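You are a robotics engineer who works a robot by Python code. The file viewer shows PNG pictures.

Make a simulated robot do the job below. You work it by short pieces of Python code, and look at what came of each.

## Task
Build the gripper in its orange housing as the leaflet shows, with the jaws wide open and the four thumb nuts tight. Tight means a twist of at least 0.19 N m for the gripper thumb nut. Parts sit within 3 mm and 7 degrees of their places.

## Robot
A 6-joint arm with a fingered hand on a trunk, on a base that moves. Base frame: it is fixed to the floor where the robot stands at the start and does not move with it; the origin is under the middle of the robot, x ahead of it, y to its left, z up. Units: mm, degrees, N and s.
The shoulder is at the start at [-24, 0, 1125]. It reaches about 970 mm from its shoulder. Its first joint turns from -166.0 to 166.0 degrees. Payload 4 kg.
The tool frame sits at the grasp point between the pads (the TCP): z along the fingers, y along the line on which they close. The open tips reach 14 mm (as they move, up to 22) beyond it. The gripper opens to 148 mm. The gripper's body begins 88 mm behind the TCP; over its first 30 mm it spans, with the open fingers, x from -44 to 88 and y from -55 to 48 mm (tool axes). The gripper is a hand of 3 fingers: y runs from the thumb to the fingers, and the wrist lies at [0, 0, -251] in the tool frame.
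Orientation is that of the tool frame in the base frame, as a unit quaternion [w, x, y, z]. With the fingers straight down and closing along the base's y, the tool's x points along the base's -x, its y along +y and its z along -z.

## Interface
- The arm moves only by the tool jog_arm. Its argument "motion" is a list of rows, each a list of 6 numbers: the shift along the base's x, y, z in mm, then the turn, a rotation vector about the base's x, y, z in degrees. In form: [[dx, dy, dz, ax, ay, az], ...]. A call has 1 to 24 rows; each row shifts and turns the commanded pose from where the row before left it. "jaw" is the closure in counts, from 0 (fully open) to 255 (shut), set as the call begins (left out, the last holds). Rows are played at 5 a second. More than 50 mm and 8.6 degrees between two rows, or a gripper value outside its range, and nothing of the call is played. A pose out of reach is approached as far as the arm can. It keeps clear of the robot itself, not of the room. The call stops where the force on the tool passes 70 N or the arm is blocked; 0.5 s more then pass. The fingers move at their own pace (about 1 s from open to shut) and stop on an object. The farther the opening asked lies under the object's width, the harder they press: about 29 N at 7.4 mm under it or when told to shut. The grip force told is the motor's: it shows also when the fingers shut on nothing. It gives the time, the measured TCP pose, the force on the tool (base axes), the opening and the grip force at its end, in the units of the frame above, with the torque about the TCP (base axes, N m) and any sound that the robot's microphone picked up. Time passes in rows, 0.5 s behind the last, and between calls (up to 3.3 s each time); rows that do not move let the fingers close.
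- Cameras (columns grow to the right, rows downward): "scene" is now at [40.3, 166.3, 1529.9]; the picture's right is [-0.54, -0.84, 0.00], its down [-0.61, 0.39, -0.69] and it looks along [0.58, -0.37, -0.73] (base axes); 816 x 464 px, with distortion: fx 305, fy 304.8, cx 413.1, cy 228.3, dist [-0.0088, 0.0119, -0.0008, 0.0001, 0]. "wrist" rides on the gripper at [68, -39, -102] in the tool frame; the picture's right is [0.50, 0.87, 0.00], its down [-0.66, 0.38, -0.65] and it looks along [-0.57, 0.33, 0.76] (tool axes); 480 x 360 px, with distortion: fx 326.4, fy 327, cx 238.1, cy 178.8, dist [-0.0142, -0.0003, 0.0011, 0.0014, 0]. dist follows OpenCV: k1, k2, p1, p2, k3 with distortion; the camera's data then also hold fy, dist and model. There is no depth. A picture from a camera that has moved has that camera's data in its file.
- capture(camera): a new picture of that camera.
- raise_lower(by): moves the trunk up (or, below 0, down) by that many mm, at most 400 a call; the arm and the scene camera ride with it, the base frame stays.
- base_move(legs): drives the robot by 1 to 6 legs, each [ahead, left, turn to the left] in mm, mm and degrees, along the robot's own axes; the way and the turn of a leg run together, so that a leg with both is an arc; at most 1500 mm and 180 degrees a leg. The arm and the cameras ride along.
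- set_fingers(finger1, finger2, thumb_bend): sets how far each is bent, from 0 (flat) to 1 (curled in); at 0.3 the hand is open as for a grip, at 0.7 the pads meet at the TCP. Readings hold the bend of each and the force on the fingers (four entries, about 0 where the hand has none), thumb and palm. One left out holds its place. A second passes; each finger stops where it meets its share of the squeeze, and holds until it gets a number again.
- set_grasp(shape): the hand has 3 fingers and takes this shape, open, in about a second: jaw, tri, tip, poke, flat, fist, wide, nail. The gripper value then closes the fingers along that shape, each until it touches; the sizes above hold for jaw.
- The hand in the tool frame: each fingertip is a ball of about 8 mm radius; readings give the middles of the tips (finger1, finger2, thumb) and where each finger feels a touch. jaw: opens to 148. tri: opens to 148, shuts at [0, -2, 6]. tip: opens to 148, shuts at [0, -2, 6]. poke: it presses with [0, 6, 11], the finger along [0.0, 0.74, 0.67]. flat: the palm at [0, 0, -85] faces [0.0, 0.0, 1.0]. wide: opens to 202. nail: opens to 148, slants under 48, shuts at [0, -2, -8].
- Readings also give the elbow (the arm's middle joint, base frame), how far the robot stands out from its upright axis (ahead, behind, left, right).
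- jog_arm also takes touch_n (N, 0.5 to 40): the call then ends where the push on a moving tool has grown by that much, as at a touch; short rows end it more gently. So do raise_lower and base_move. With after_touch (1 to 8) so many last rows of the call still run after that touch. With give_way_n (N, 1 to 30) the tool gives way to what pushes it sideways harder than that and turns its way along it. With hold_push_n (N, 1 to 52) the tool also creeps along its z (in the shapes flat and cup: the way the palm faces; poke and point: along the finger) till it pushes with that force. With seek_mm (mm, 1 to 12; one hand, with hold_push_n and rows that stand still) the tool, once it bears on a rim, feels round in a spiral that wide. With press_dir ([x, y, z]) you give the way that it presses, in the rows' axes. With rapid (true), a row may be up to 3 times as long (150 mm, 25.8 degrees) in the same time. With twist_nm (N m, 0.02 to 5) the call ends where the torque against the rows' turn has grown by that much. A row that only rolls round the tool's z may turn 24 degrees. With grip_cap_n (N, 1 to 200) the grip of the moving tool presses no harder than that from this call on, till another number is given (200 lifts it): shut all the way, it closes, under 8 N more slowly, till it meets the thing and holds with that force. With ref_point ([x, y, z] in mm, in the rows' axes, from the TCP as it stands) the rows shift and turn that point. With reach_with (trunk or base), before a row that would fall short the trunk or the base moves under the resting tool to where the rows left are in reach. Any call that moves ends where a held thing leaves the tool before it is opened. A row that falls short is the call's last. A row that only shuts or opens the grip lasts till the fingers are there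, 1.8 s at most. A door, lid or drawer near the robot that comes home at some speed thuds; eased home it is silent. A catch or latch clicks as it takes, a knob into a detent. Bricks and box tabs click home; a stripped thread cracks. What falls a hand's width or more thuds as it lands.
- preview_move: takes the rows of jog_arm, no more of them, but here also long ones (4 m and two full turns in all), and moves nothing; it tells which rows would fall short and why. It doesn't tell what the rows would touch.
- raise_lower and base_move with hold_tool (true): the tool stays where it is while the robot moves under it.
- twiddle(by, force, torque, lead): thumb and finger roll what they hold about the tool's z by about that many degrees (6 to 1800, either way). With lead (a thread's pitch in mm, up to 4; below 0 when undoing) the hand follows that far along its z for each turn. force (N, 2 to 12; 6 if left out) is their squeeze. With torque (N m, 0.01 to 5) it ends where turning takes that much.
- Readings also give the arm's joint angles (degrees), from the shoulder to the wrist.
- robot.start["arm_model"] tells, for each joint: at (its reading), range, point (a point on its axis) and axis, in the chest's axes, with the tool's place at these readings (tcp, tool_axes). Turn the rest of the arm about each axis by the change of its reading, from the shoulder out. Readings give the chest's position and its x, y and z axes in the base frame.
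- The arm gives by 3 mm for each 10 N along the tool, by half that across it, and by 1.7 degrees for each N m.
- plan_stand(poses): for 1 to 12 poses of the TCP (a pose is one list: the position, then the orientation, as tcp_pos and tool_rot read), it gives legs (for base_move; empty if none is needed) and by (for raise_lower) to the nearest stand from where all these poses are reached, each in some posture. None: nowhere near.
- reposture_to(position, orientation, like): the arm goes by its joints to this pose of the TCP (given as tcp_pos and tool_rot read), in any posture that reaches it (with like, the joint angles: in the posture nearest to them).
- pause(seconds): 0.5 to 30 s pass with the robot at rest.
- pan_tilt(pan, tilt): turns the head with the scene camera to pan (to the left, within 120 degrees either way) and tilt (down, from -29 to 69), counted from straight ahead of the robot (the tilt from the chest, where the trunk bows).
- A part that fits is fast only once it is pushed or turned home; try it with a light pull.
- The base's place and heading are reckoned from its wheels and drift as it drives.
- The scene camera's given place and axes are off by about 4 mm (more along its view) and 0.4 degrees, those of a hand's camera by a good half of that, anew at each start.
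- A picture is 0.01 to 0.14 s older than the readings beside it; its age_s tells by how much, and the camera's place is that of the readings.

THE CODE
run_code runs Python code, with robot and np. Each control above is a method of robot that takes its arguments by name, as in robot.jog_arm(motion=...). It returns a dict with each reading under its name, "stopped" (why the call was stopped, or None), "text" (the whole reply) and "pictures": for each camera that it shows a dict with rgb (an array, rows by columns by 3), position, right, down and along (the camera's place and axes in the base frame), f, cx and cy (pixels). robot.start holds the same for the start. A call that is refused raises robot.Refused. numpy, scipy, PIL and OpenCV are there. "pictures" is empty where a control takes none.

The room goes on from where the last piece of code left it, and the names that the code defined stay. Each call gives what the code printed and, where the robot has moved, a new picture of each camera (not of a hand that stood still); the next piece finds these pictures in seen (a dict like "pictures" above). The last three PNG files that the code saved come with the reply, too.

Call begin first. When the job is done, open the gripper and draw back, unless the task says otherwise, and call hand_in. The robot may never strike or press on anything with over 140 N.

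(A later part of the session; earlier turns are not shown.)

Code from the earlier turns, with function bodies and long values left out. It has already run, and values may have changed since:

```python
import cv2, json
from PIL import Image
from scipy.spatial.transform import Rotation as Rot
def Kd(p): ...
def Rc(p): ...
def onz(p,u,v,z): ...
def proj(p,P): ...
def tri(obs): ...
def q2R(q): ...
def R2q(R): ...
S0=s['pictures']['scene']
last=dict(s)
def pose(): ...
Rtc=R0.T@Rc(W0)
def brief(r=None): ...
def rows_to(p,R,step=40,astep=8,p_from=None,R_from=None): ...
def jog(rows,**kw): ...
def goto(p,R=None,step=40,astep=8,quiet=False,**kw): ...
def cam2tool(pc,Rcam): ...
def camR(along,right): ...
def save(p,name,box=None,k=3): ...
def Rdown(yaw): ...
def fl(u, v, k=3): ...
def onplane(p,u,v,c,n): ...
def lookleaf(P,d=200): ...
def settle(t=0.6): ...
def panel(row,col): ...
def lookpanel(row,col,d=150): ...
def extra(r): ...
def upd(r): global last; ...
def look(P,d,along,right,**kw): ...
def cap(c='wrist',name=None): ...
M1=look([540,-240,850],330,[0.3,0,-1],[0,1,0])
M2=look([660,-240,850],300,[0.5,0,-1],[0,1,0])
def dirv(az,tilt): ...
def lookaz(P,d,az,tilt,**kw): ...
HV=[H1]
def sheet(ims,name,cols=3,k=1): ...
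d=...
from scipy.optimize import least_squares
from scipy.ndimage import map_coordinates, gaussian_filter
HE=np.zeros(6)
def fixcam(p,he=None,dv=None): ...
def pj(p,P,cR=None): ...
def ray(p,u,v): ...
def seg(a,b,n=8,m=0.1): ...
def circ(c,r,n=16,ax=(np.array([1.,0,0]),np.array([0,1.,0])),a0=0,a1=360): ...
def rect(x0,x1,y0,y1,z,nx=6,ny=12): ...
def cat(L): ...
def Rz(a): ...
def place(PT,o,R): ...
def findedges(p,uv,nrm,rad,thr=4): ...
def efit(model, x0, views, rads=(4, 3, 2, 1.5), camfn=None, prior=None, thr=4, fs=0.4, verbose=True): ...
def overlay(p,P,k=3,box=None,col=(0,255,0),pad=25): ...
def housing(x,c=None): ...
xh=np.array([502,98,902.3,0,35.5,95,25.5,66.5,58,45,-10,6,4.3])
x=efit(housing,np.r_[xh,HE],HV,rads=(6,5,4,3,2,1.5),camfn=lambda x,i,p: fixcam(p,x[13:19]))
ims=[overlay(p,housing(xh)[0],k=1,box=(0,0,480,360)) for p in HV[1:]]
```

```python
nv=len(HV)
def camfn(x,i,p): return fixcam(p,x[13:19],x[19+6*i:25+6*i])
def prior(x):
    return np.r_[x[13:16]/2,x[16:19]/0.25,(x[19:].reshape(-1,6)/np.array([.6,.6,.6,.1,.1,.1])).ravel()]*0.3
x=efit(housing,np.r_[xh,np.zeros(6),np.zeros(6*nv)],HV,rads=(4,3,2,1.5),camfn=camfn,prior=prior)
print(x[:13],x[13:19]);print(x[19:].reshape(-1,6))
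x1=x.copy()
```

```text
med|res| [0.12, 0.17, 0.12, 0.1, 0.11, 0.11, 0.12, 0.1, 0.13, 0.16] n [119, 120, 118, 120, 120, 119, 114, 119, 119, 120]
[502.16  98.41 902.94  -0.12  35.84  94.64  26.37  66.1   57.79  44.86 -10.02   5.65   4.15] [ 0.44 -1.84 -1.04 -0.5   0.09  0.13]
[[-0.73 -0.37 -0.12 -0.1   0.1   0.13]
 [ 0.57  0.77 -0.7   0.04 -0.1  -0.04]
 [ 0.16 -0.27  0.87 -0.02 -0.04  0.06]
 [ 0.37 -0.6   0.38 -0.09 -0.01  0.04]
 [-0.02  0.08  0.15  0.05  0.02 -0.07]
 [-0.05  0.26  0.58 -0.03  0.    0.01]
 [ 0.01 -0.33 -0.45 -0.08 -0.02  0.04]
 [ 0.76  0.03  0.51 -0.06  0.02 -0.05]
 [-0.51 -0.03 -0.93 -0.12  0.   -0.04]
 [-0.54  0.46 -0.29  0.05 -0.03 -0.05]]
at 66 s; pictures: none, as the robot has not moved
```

```python
HE=x1[13:19].copy(); XH=x1[:13].copy()
for i,p in enumerate(HV): p['dv']=x1[19+6*i:25+6*i]
HO=XH[:3].copy(); HR=Rz(XH[3])
def H(P): return np.array(P,float)@HR.T+HO
def Hinv(P): return (np.array(P,float)-HO)@HR
def cylsil(c,base,top,r,n=6,m=0.15):
    base,top=np.array(base,float),np.array(top,float); a=(top-base)/np.linalg.norm(top-base)
    v=c-(base+top)/2; v-=a*(v@a); D=np.linalg.norm(v); v/=D; s_=np.cross(a,v)
    k=min(r/D,0.99); o1=r*(k*v+np.sqrt(1-k*k)*s_); o2=r*(k*v-np.sqrt(1-k*k)*s_)
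    return [seg(base+o1,top+o1,n,m),seg(base+o2,top+o2,n,m)]
def isl(x,c):
    hx,y0,y1,z=x
    return place(cat(rect(-hx,hx,y0,y1,z,5,6)+rect(-hx,hx,-y1,-y0,z,5,6)),HO,HR)
print(efit(isl,[11.5,22,56,-11],HV))
def studs(x,c):
    L=[]
    for sx in(-1,1):
        for sy in(-1,1): L+=cylsil(c,H([sx*x[0]+x[3],sy*x[1]+x[4],1]),H([sx*x[0]+x[3],sy*x[1]+x[4],15]),x[2])
    return cat(L)
print(efit(studs,[25,84,3,0,0],HV))
def pin(x,c): return cat(cylsil(c,H([x[0],x[1],-14]),H([x[0],x[1],-5]),x[2]))
print(efit(pin,[0,0,4.5],HV))
a=overlay(HV[1],H([[0,0,0]]),k=4,box=(140,100,450,240)); b=overlay(HV[8],H([[0,0,0]]),k=4,box=(30,110,340,250))
save(np.vstack([a,b]),'a.png',k=1)
```

```text
med|res| [0.31, 0.26, 0.16, 0.38, 0.17, 0.14, 0.24, 0.2, 0.24, 0.23] n [44, 44, 44, 44, 44, 44, 44, 44, 44, 44]
[11.56 22.63 55.44 -9.93]
  med|res| [0.25, 0.18, 0.13, 0.38, 0.21, 0.32, 0.25, 0.28, 0.11, 0.21] n [48, 47, 47, 47, 45, 28, 30, 48, 48, 48]
[24.87 83.75  2.8   0.06 -0.22]
  med|res| [0.79, 0.07, 0.11, 0.16, 0.15, 0.11, 0.16, 0.18, 0.1, 0.07] n [9, 12, 12, 12, 12, 12, 12, 10, 12, 12]
[ 0.03 -0.13  4.89]
at 66 s; pictures: a.png
```

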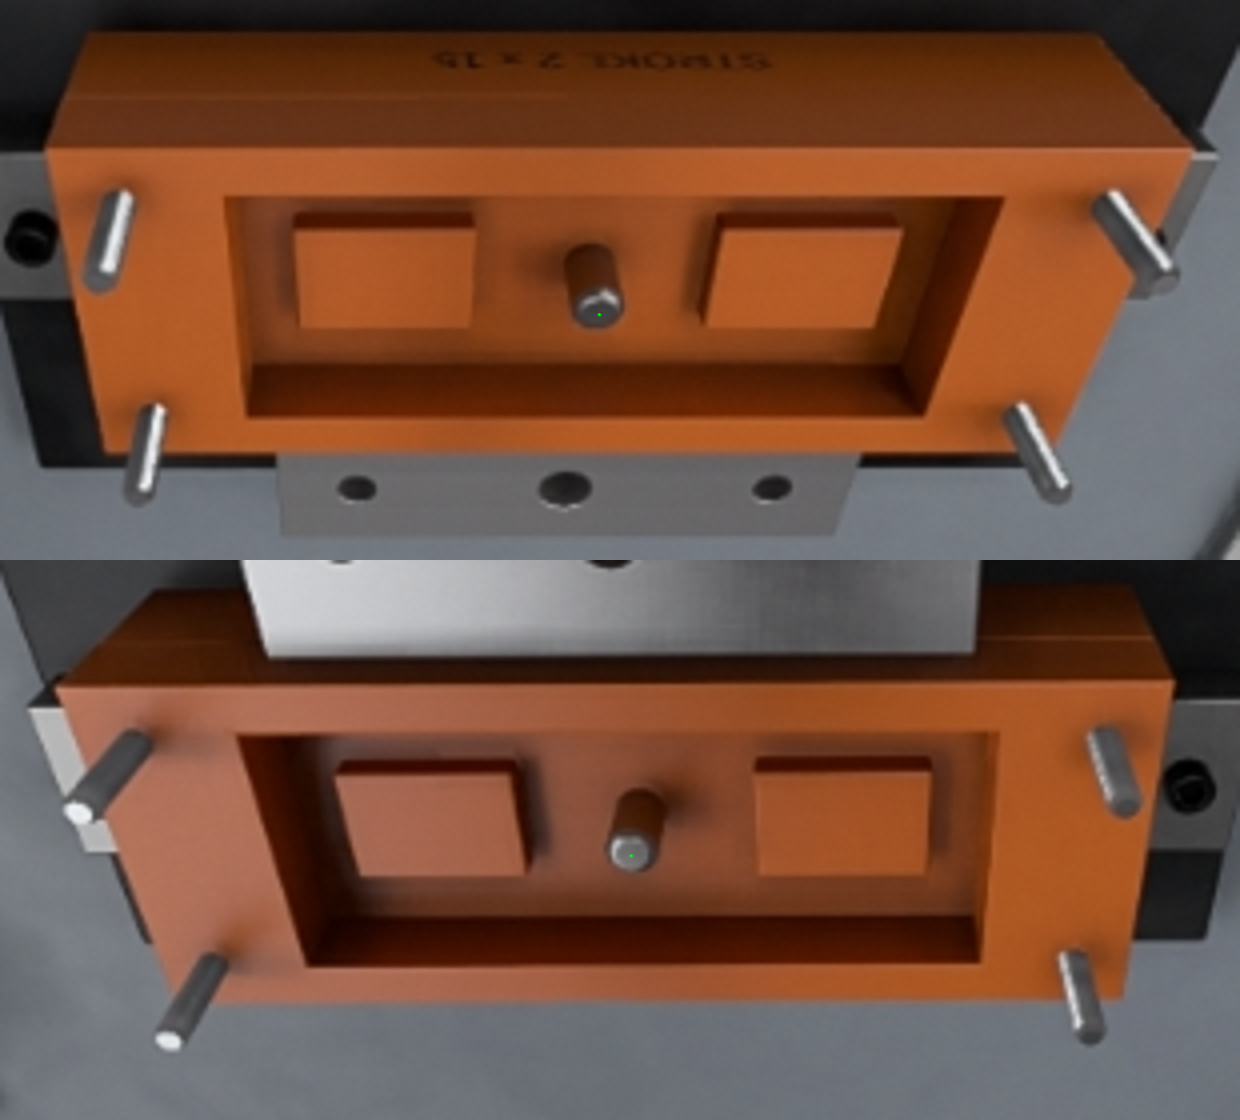

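```python
f2=lambda u,v: fl(u,v,2.5)
for nm,a,b in [('scrL',(263,35),(203,262)),('scrR',(1004,35),(1058,268)),('nutA',(286,202),(200,469)),('nutB',(437,297),(378,599)),('nutC',(740,207),(763,482)),
 ('bush',(600,283),(588,581)),('gear',(736,350),(766,679)),('blue1',(877,196),(939,482)),('blue2',(1015,196),(1113,483)),('green',(926,41),(983,287)),('yel1',(897,363),(984,716)),('yel2',(1046,363),(1177,715)),('redtop',(317,284),(223,578)),('white',(380,177),(321,434))]:
    print(nm,*tri([(M1,*f2(*a)),(M2,*f2(*b))]))
for uv in [(1050,90),(1170,560),(1199,700)]: print(onz(M1,*f2(*uv),848))
for uv in [(1010,30),(1180,450)]: print(onz(M2,*f2(*uv),848))
save(S0,'a.png',(400,130,600,380),4)
```

```text
scrL [745.48 -79.23 856.65] [0.63, 0.63]
scrR [ 752.35 -436.24  847.51] [0.84, 0.84]
nutA [ 646.69 -104.97  867.09] [0.6, 0.6]
nutB [ 601.76 -171.25  866.15] [0.41, 0.41]
nutC [ 644.65 -297.84  863.57] [0.02, 0.02]
bush [ 608.98 -237.79  863.41] [0.18, 0.18]
gear [ 576.74 -291.94  867.5 ] [0.22, 0.22]
blue1 [ 633.42 -347.84  887.61] [0.31, 0.31]
blue2 [ 632.04 -401.72  889.65] [0.53, 0.53]
green [ 708.64 -376.83  889.09] [0.86, 0.86]
yel1 [ 562.63 -347.91  886.39] [0.2, 0.2]
yel2 [ 563.09 -404.47  884.06] [0.15, 0.15]
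redtop [ 607.55 -121.85  867.85] [0.98, 0.98]
white [ 665.67 -140.66  857.44] [0.73, 0.73]
[ 718.43 -451.95  848.  ]
[ 494.81 -461.26  848.  ]
[ 442.11 -461.35  848.  ]
[ 908.6 -452.3  848. ]
[ 665.65 -461.42  848.  ]
at 66 s; pictures: a.png
```

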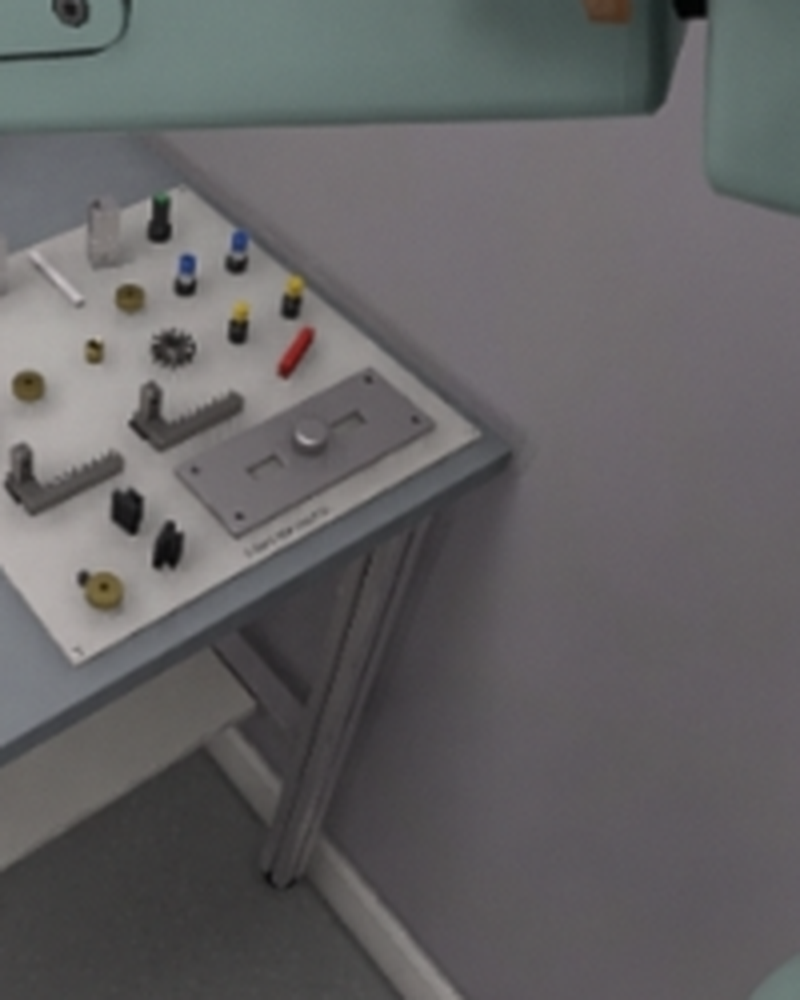

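```python
print([onz(S0,*uv,0) for uv in [(455,338),(490,364),(505,377)]])
def look(P,d,along,right,**kw):
    a=np.array(along,float);a/=np.linalg.norm(a)
    p,R=cam2tool(np.array(P,float)-a*d,camR(a,right))
    pts=np.array(last['fingertips']+[[80,-46,-110],[0,0,-251]])@R.T+p
    assert pts[:,1].min()>-440 and pts[-1,1]>-410,('wall',pts)
    assert pts[:,2].min()>kw.pop('zmin',925),('low',pts)
    goto(p,R,quiet=True,**kw); settle()
    return cap()
MV={}
goto([520,-60,1030],None,quiet=True)
for nm,P,az,t,d in [('a180',[470,-190,865],-180,25,200),('b180',[610,-200,865],-180,25,200),('c180',[600,-320,865],-180,25,200),('d180',[450,-320,865],-180,25,200),
   ('a-90',[450,-170,865],-90,35,210),('b-90',[590,-170,865],-90,35,210),('e-90',[700,-260,880],-90,40,210),('c-90',[600,-350,870],-90,40,220),('d-90',[450,-340,860],-90,35,230)]:
    MV[nm]=lookaz(P,d,az,t)
sheet(list(MV.values()),'a.png')
```

```text
[array([ 485.52, -376.18,    0.  ]), array([ 290.44, -438.78,    0.  ]), array([ 207.4 , -457.55,    0.  ])]
Traceback (most recent call last):
  File "code23", line 15, in <module>
    MV[nm]=lookaz(P,d,az,t)
           ~~~~~~^^^^^^^^^^
  File "code16", line 6, in lookaz
    a,r=dirv(az,tilt); return look(P,d,a,r,**kw)
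                              ~~~~^^^^^^^^^^^^^^
  File "code23", line 8, in look
    assert pts[:,2].min()>kw.pop('zmin',925),('low',pts)
           ^^^^^^^^^^^^^^^^^^^^^^^^^^^^^^^^^
AssertionError: ('low', array([[ 557.21, -284.44,  951.32],
       [ 399.3 , -188.18,  905.6 ],
       [ 555.33,  -93.55,  952.92],
       [ 565.51, -188.95, 1056.38],
       [ 438.31, -189.09, 1166.91]]))
at 67 s; pictures: scene, wrist
```

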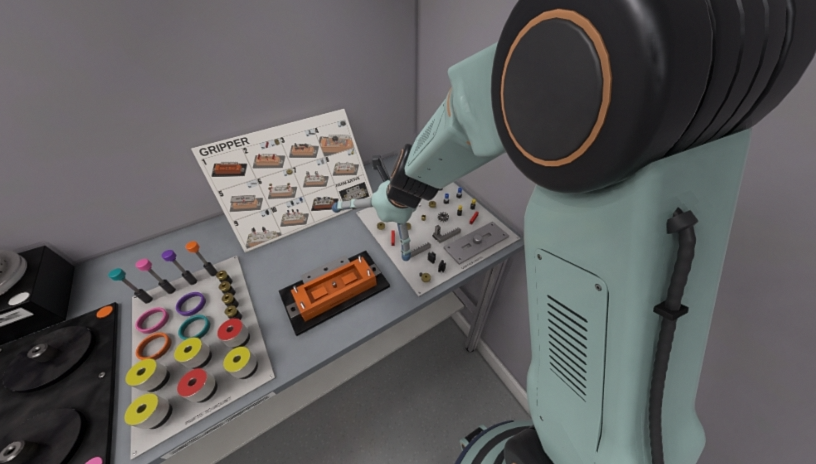

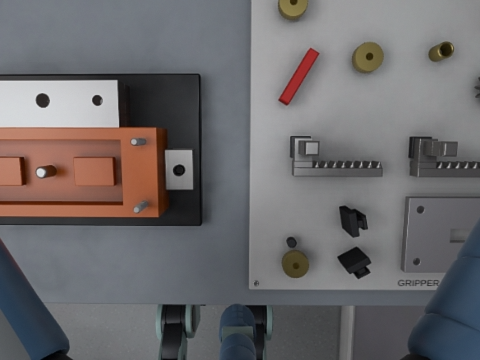

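```python
for nm,P,az,t,d in [('a180',[470,-190,865],-180,25,228),('b180',[620,-200,865],-180,25,228),('c180',[620,-320,865],-180,25,228),('d180',[460,-320,865],-180,25,228),
   ('a-90',[450,-170,865],-90,35,218),('b-90',[590,-170,865],-90,35,218),('e-90',[700,-260,880],-90,40,220),('c-90',[600,-350,870],-90,40,220),('d-90',[450,-340,860],-90,35,230)]:
    MV[nm]=lookaz(P,d,az,t)
sheet(list(MV.values()),'a.png')
```

```text
>> out of reach, approached as far as the arm can: row 4 (row 4: the arm is stretched; short by 35.0 mm and 1.0 degrees)
at 86 s; pictures: scene, wrist, a.png
```

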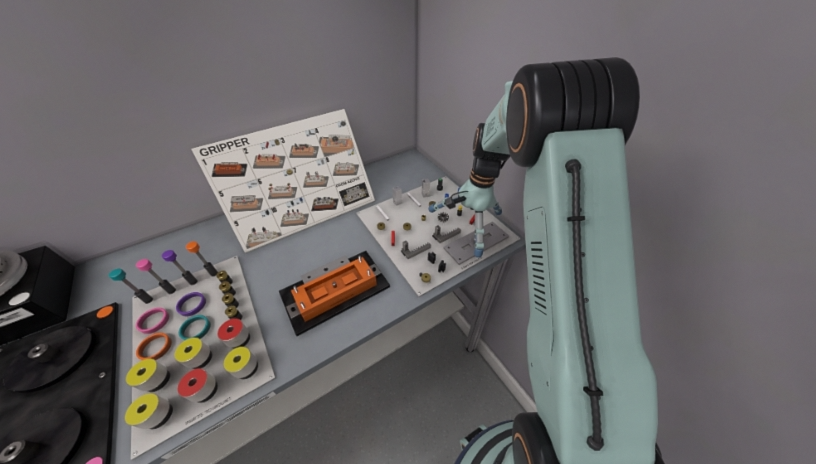

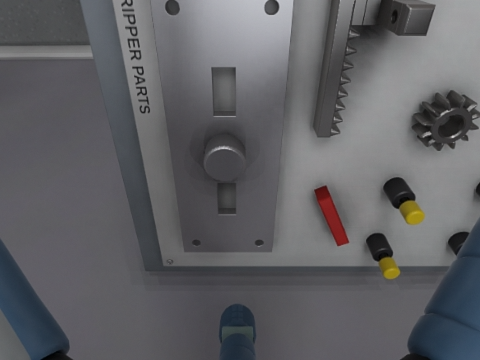

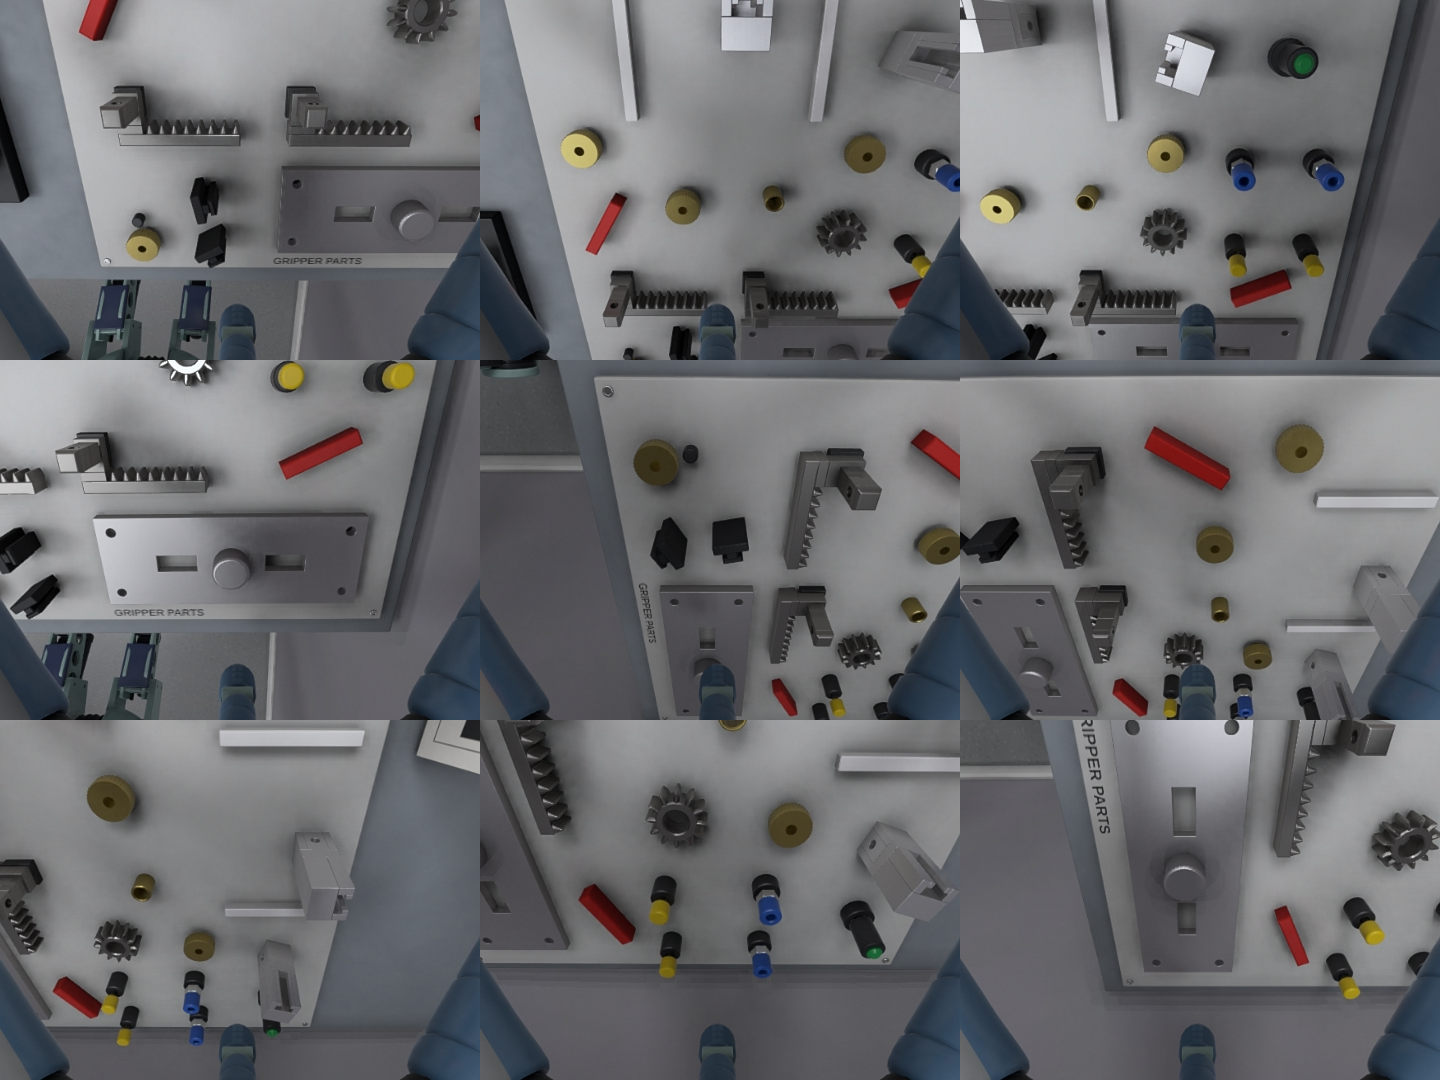

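```python
print(onz(MV['d180'],270,300,0),onz(MV['d180'],276,300,80),onz(MV['d-90'],40,46,0),onz(MV['d-90'],40,58,80))
MV['M1']=M1;MV['M2']=M2
def crop(p,P,half=40,k=4):
    u,v=pj(p,P)[0]; u=int(round(u));v=int(round(v))
    im=cv2.copyMakeBorder(p['rgb'],300,300,300,300,cv2.BORDER_CONSTANT)
    u=int(np.clip(u,-200,680));v=int(np.clip(v,-200,560))
    im=im[300+v-half:300+v+half,300+u-half:300+u+half]
    return np.array(Image.fromarray(im).resize((int(2*half*k),int(2*half*k)),Image.BICUBIC))
def gam(im,g=0.6): return (255*(im/255.)**g).astype(np.uint8)
ims=[gam(crop(MV[n],P,h,360/2/h)) for n,P,h in [('a180',[505,-135,870],72),('a-90',[505,-135,870],72),('b-90',[505,-135,870],72),('d180',[505,-250,870],72),
  ('b180',[715,-200,900],45),('e-90',[715,-200,885],60),('c180',[700,-305,895],45),('c-90',[700,-305,885],60),
  ('M1',[445,-165,870],20),('a180',[445,-165,870],30),('M1',[400,-170,870],20),('a-90',[420,-165,870],60)]]
sheet(ims,'a.png',cols=4)
```

```text
[-543.86 -452.96    0.  ] [-461.97 -467.62   80.  ] [-160.56 -446.87    0.  ] [-125.58 -461.54   80.  ]
at 86 s; pictures: a.png
```

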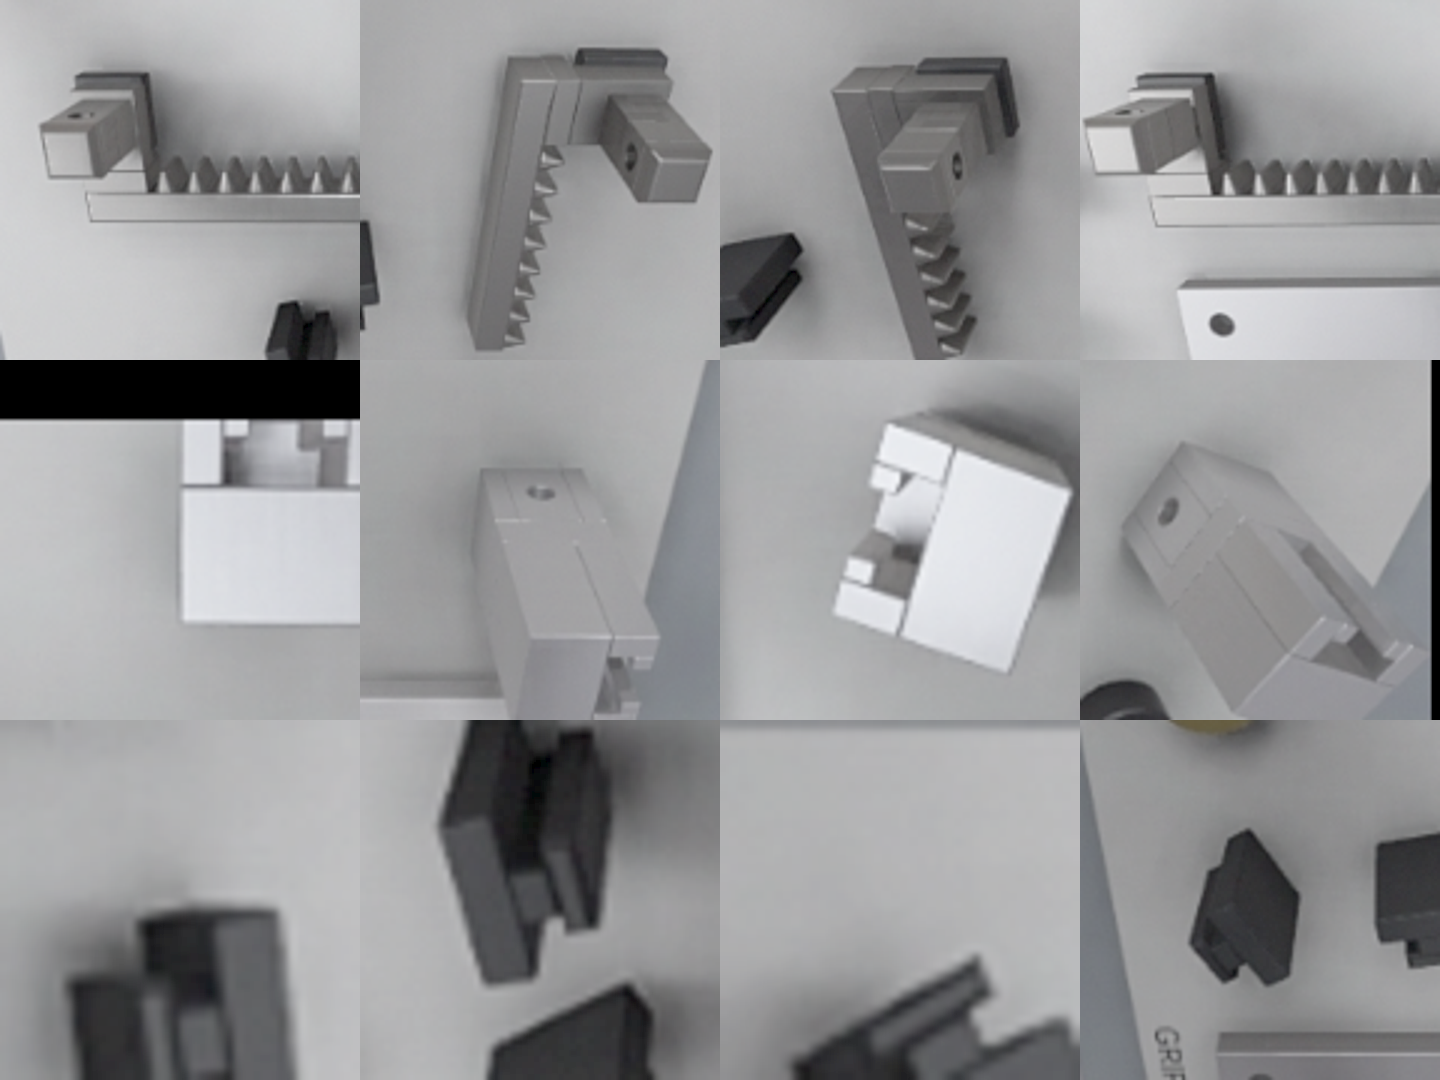

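```python
goto([480,-150,1020],None,quiet=True)
goto([600,100,1020],Rdown(-90))
ims=[]
for sh in ['tip','nail']:
    upd(robot.set_grasp(shape=sh))
    for j in [150,190,210,230,245,255]:
        r=jog([[0]*6]*6,jaw=j); print(sh,j,r['opening'],r['fingertips'],r['bend'],r['grip_force'])
        if j in(190,230,255): ims.append(cap()['rgb'])
sheet(ims,'a.png')
```

```text
t 88.9 p [ 600.8  100.2 1021.7] z [-0.003, -0.003, -1.0] y [1.0, -0.003, -0.003] F [0.5, 0.9, -0.6] T [-0.02, 0.0, 0.01] op 201.1 gf 0.1 stop None
tip 150 61.8 [[32.2, 19.3, 6.2], [-32.4, 18.4, 6.6], [0.3, -38.9, 6.4]] [0.53, 0.54, 0.53] 0.1
tip 190 37.1 [[22.7, 12.9, 6.2], [-23.0, 12.7, 5.0], [0.0, -27.6, 6.1]] [0.6, 0.6, 0.6] 0.0
tip 210 26.2 [[17.7, 11.3, 6.1], [-18.1, 10.1, 5.8], [0.4, -21.4, 6.3]] [0.63, 0.63, 0.63] 0.1
tip 230 14.3 [[13.3, 6.9, 5.5], [-12.2, 7.4, 5.9], [-0.1, -16.1, 5.5]] [0.67, 0.66, 0.66] 0.1
tip 245 5.5 [[9.2, 5.0, 6.0], [-8.2, 4.4, 6.0], [-0.7, -9.5, 5.7]] [0.69, 0.69, 0.69] 0.0
tip 255 0.1 [[5.0, 4.8, 4.3], [-5.5, 3.9, 4.9], [0.4, -5.5, 4.9]] [0.71, 0.71, 0.7] 29.2
nail 150 59.3 [[32.9, 18.3, -0.8], [-34.1, 19.1, -0.4], [-0.3, -38.8, -1.2]] [0.55, 0.55, 0.46] 0.1
nail 190 38.4 [[23.9, 12.5, -7.7], [-22.5, 13.7, -8.3], [0.1, -26.9, -8.3]] [0.64, 0.64, 0.53] 0.1
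nail 210 24.8 [[18.3, 9.2, -8.9], [-17.5, 10.8, -8.3], [0.3, -21.2, -7.7]] [0.68, 0.68, 0.56] 0.0
nail 230 14.4 [[13.1, 7.5, -7.8], [-13.2, 7.5, -8.6], [-1.2, -15.3, -6.9]] [0.72, 0.72, 0.59] 0.0
nail 245 5.2 [[8.8, 4.7, -8.1], [-8.9, 5.5, -8.2], [0.0, -10.2, -7.7]] [0.73, 0.73, 0.62] 0.1
nail 255 0.0 [[5.2, 3.7, -7.8], [-4.8, 3.6, -8.1], [0.5, -5.0, -9.1]] [0.75, 0.75, 0.83] 29.2
at 116 s; pictures: scene, wrist, a.png
```

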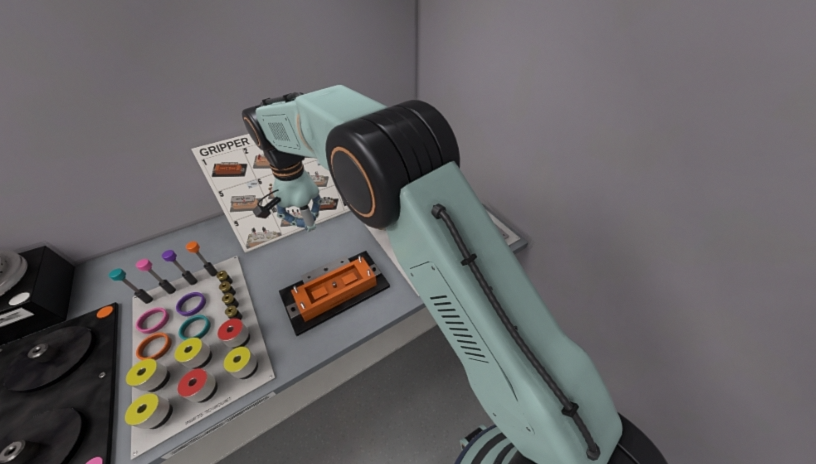

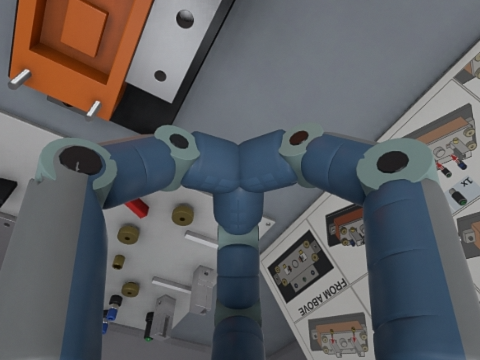

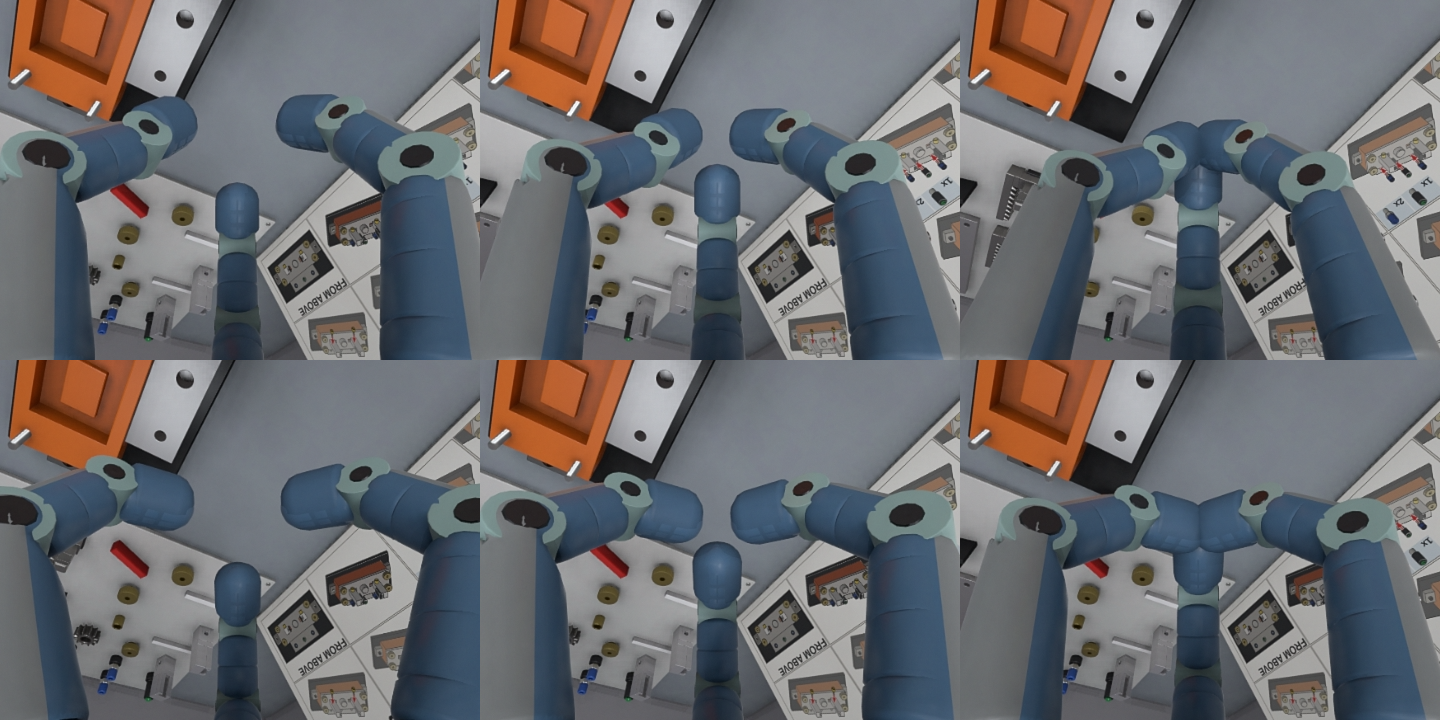

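```python
def box(c,o,R,lo,hi,dens=4.0,skip=(),ns=None):
    # edges of a box (lo..hi in the frame o,R) with a visibility mask for a camera at c
    lo,hi=np.array(lo,float),np.array(hi,float); cl=(c-o)@R; P=[];T=[];M=[]
    vis={(a,s_):(cl[a]>hi[a] if s_ else cl[a]<lo[a]) for a in range(3) for s_ in (0,1)}
    for a in range(3):
        b,d=(a+1)%3,(a+2)%3; n=ns[a] if ns else 6
        for sb in(0,1):
            for sd in(0,1):
                A=lo.copy(); A[b]=(lo,hi)[sb][b]; A[d]=(lo,hi)[sd][d]; B=A.copy(); B[a]=hi[a]
                p_,t_=seg(A,B,n,0.15); P.append(p_);T.append(t_)
                ok=(vis[b,sb] or vis[d,sd]) and (b,sb) not in skip and (d,sd) not in skip
                M.append(np.full(n,ok))
    return np.vstack(P)@R.T+o,np.vstack(T)@R.T,np.concatenate(M)
def cat3(L):
    L=[(l[0],l[1],l[2] if len(l)>2 else np.ones(len(l[0]),bool)) for l in L]
    return np.vstack([l[0] for l in L]),np.vstack([l[1] for l in L]),np.concatenate([l[2] for l in L])
def cyl(c,o,r,z0,z1,R=np.eye(3),rin=None,bottom=True,n=20):
    cl=(c-o)@R; L=[circ([0,0,z1],r,n)]+cylsil(cl,[0,0,z0],[0,0,z1],r,4,0.2)
    if rin: L.append(circ([0,0,z1],rin,12))
    if bottom:
        a=np.degrees(np.arctan2(cl[1],cl[0])); L.append(circ([0,0,z0],r,9,a0=a-60,a1=a+60))
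    return place(cat(L),o,R)
def fmask(p):
    hsv=cv2.cvtColor(p['rgb'],cv2.COLOR_RGB2HSV)
    m=((hsv[...,0]>98)&(hsv[...,0]<112)&(hsv[...,1]>95)).astype(np.uint8)
    m=cv2.morphologyEx(m,cv2.MORPH_OPEN,np.ones((3,3),np.uint8))
    p['mask']=cv2.dilate(m,np.ones((7,7),np.uint8))>0
    return p
def seeing(P,views,m=15):
    o=[]
    for p in views:
        u,v=pj(p,np.array(P,float))[0]; c,R=fixcam(p)
        if m<u<480-m and m<v<360-m and (np.array(P)-c)@R[:,2]>0 and not (v>290 and abs(u-238)<35) and not (v>230 and (u<70 or u>410)): o.append(p)
    return o
ML=list(MV.values())
for p in ML: fmask(p)
def bar(x,c): return box(c,np.array([x[0],x[1],x[2]]),Rz(x[3]),[-x[4]/2,-x[5]/2,0],[x[4]/2,x[5]/2,x[6]],ns=(10,4,4))
print(onz(M1,*f2(243,378),866),onz(M1,*f2(265,392),866),onz(M1,*f2(317,284),866),onz(M1,*f2(336,294),866))
print(onz(M1,*f2(886,515),866),onz(M1,*f2(897,530),866),onz(M1,*f2(1004,453),866),onz(M1,*f2(1015,470),866))
ims=[]
def show(model,x,V,n=4,half=45,k=3.5,g=1.0):
    o=[]
    for p in V[:n]:
        m=model(x,fixcam(p,dv=p.get('dv'))[0]); P=m[0][m[2]] if len(m)>2 else m[0]
        u,v=pj(p,P).mean(0).round().astype(int); u=np.clip(u,half,p['rgb'].shape[1]-half); v=np.clip(v,half,p['rgb'].shape[0]-half)
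        q=dict(p); q['rgb']=gam(p['rgb'],g)
        o.append(overlay(q,P,k,(u-half,v-half,u+half,v+half)))
    while len(o)<n: o.append(np.zeros_like(o[0]))
    return o
```

```text
[566.78 -96.88 866.  ] [ 560.81 -106.29  866.  ] [ 608.   -122.11  866.  ] [ 603.37 -130.33  866.  ]
[ 509.86 -344.59  866.  ] [ 504.12 -348.09  866.  ] [ 533.72 -392.75  866.  ] [ 526.92 -395.96  866.  ]
at 116 s; pictures: none, as the robot has not moved
```

```python
PARTS={}
ims=[]
for nm,x0 in [('barA',[585,-114,851,-31,50,9,15]),('barB',[519,-370,851,-64,52,9,15])]:
    V=seeing(x0[:3],ML); x=efit(bar,x0,V,rads=(5,4,3,2,1.5)); print(nm,x); PARTS[nm]=x; ims+=show(bar,x,V,4,55,3)
def bush(x,c): return cyl(c,np.array([x[0],x[1],0]),x[4],x[2],x[3],rin=x[5])
V=seeing([609,-238,860],ML); x=efit(bush,[609,-238,851,864,7,5.3],V); print('bush',x); PARTS['bush']=x; ims+=show(bush,x,V,4,22,7.5)
for nm,P in [('nutA',[646.7,-105]),('nutB',[601.7,-171.2]),('nutC',[644.6,-297.8]),('nutD',onz(M1,*f2(233,799),865)[:2])]:
    V=seeing([*P,860],ML); x=efit(bush,[*P,855,865.5,12.5,3],V); print(nm,x); PARTS[nm]=x
ims+=show(bush,x,V,4,33,5)
sheet(ims,'a.png',4)
```

```text
med|res| [0.43, 0.3, 0.14, 0.4, 0.47] n [30, 20, 44, 51, 46]
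barA [ 583.13 -113.66  858.27  -31.     49.79    7.61   13.29]
  med|res| [0.2, 0.51, 1.36, 0.49, 0.4, 0.96, 0.32, 0.51] n [54, 34, 35, 45, 35, 33, 49, 54]
barB [ 517.73 -370.35  857.41  -64.43   49.74    8.73   12.96]
  med|res| [0.3, 0.49, 0.52, 0.51, 0.2, 0.41] n [24, 34, 23, 30, 45, 43]
bush [ 609.48 -237.25  856.77  863.43    5.73    5.65]
  med|res| [0.5, 0.64, 0.23, 0.42] n [20, 26, 47, 39]
nutA [ 644.84 -106.75  857.89  869.62   12.67    2.8 ]
  med|res| [0.67, 0.45, 0.3, 0.61, 0.7, 0.31, 0.75] n [19, 17, 41, 15, 23, 45, 46]
nutB [ 600.21 -172.21  855.28  869.3    12.21    3.08]
  med|res| [0.38, 1.08, 0.8, 0.74, 0.47, 0.4, 0.22] n [21, 21, 17, 22, 15, 48, 49]
nutC [ 642.82 -297.08  857.71  867.15   12.28    3.01]
  med|res| [0.54, 0.21, 0.12] n [22, 28, 41]
nutD [ 412.86 -112.81  860.75  867.04   11.97    3.06]
at 116 s; pictures: a.png
```

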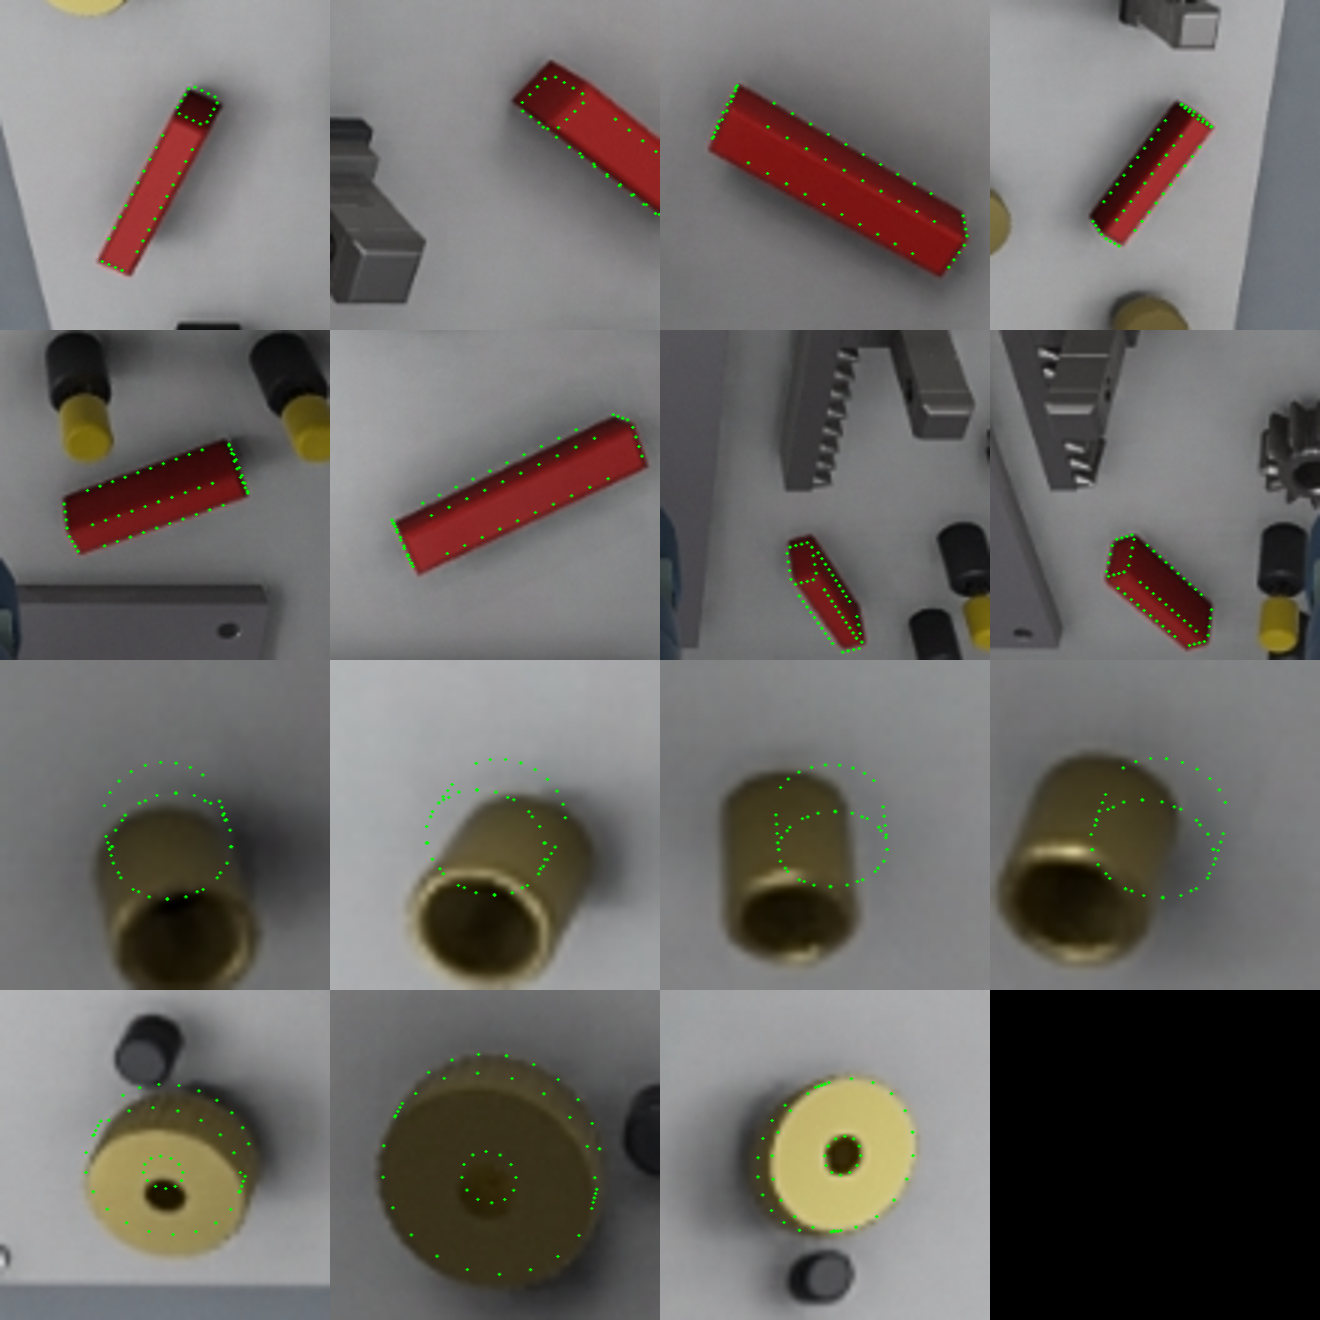

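```python
def pk(n,u,v): return (MV[n],u,v)
T={}
T['bush']=tri([pk('b180',294,200),pk('c180',126,201),pk('b-90',260,253),pk('e-90',142,171),(M1,*f2(600,283))])
T['nutA']=tri([pk('b180',99,151),pk('b-90',343,92),(M1,*f2(286,202)),(M2,*f2(200,469))])
T['nutD']=tri([pk('a180',142,249),pk('a-90',174,107),(M1,*f2(233,799))])
T['cov1']=tri([pk('a180',296.5,184),pk('d180',110.5,173),pk('a-90',261,242),(M1,*f2(578,642))])
T['scr']=tri([pk('a180',107,261),pk('a-90',127.5,31.5),(M1,*f2(139,868))])
T['scr2']=tri([pk('d180',374,252.5),pk('d-90',170,261),(M1,*f2(1154,863))])
for k,v in T.items(): print(k,*v)
```

```text
bush [ 604.76 -238.03  869.24] [0.2, 0.87, 0.11, 0.76, 0.87]
nutA [ 643.62 -107.83  872.81] [0.49, 0.83, 1.07, 0.64]
nutD [ 412.58 -114.21  871.29] [1.04, 0.74, 0.8]
cov1 [ 464.35 -229.41  863.81] [1.36, 2.09, 2.92, 0.24]
scr [389.16 -78.05 856.75] [1.18, 0.91, 0.82]
scr2 [ 387.36 -429.6   855.78] [1.77, 0.82, 1.3]
at 116 s; pictures: none, as the robot has not moved
```

```python
def cover(x,c):
    cx,cy,z,yaw,ox,oy,hx,hy,hr,sx,s0,s1=x[:12]
    o=np.array([cx,cy,z]);R=Rz(yaw)
    L=[circ([a*hx,b*hy,0],hr,10) for a in(-1,1) for b in(-1,1)]+rect(-sx,sx,s0,s1,0,4,5)+rect(-sx,sx,-s1,-s0,0,4,5)
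    return cat3([place(cat(L),o,R),box(c,o,R,[-ox,-oy,-x[12]],[ox,oy,0],ns=(6,12,2))])
MODELS={'barA':bar,'barB':bar,'bush':bush,'nutA':bush,'nutB':bush,'nutC':bush,'nutD':bush,'cover':cover}
PARTS['barA']=np.array([582.5,-114,856,-31,50,9,15]);PARTS['barB']=np.array([517.5,-370,856,-64.4,50,9,15])
PARTS['bush']=np.array([604.8,-238,856,870,7,5.3])
for nm,P in [('nutA',[643.6,-107.8]),('nutB',[598.5,-173]),('nutC',[640,-297]),('nutD',[412.6,-114.2])]: PARTS[nm]=np.array([*P,861,872,12,3])
PARTS['cover']=np.array([439.5,-313.5,862,0,36,95,25,84,3.5,7,22,52,5])
def viewfit(p,model,rads=(3,2,1.5),sig=(0.7,0.12),verbose=False,x0=None,thr=4):
    x0=p.get('dv',np.zeros(6)) if x0 is None else x0
    d=efit(lambda x,c: model(c),x0,[p],rads=rads,camfn=lambda x,i,p: fixcam(p,dv=x),prior=lambda x: 0.3*x/np.repeat(sig,3),verbose=verbose,thr=thr)
    p['dv']=d; return d
for it in range(3):
    for nm,m in MODELS.items():
        V=seeing(PARTS[nm][:3],ML)
        PARTS[nm]=efit(m,PARTS[nm],V,rads=(4,3,2) if it==0 else (2,1.5),verbose=(it==2))
        if it==2: print(nm,PARTS[nm])
    for p in ML:
        viewfit(p,lambda c: cat3([m(PARTS[nm],c) for nm,m in MODELS.items() if seeing(PARTS[nm][:3],[p],-30)]))
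print(np.array([p['dv'] for p in ML]))
ims=[]
for nm,h in [('barA',55),('bush',22),('nutD',33),('cover',165)]: ims+=show(MODELS[nm],PARTS[nm],seeing(PARTS[nm][:3],ML),4,h,165/h)
sheet(ims,'a.png',4)
```

```text
med|res| [0.12, 0.29, 0.16, 0.21, 0.09] n [39, 33, 54, 54, 46]
barA [ 582.51 -113.88  858.68  -31.06   49.63    9.12   13.43]
  med|res| [0.19, 0.15, 0.22, 0.1, 0.21, 0.18, 0.17, 0.21] n [53, 54, 52, 52, 52, 53, 54, 54]
barB [ 516.99 -369.64  857.42  -64.27   49.86    9.15   13.87]
  med|res| [0.37, 0.78, 0.42, 0.34, 0.55, 0.57] n [49, 47, 43, 47, 49, 46]
bush [ 604.26 -238.06  856.59  872.84    6.39    5.81]
  med|res| [0.33, 0.28, 0.22, 0.14] n [48, 43, 49, 47]
nutA [ 643.29 -107.76  857.41  872.39   12.07    3.08]
  med|res| [0.12, 0.14, 0.18, 0.24, 0.23, 0.18, 0.17] n [48, 49, 41, 48, 48, 46, 46]
nutB [ 598.54 -173.    862.37  872.11   11.98    3.09]
  med|res| [0.22, 0.19, 0.29, 0.22, 0.28, 0.28, 0.22] n [46, 49, 47, 47, 48, 45, 49]
nutC [ 639.07 -296.46  861.88  871.34   12.17    3.1 ]
  med|res| [0.26, 0.24, 0.19] n [49, 49, 46]
nutD [ 412.87 -113.63  860.32  870.39   11.92    3.03]
  med|res| [0.25, 0.18, 0.21, 0.19, 0.19] n [95, 127, 122, 98, 104]
cover [ 438.63 -312.99  864.43   -0.15   35.89   94.41   24.94   83.64    3.39    6.74   25.01   53.91    7.44]
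[[-0.52  1.2   0.71 -0.34 -0.38 -0.14]
 [ 0.14 -0.64  0.59  0.11 -0.1  -0.05]
 [ 0.4  -0.99  0.85  0.23  0.17 -0.24]
 [ 0.21  1.08 -0.26  0.06  0.01 -0.15]
 [-0.75 -0.52  0.19 -0.11 -0.38 -0.34]
 [ 0.43 -0.18  0.44  0.18  0.13 -0.17]
 [ 0.64 -1.13 -0.05  0.09 -0.   -0.18]
 [ 0.14  0.48  0.01  0.08 -0.08 -0.02]
 [ 0.57 -0.06  0.06 -0.07 -0.06 -0.17]
 [-0.63 -0.17  1.05  0.05 -0.01 -0.12]
 [-0.96  0.07 -0.17 -0.03  0.14 -0.21]]
at 116 s; pictures: a.png
```

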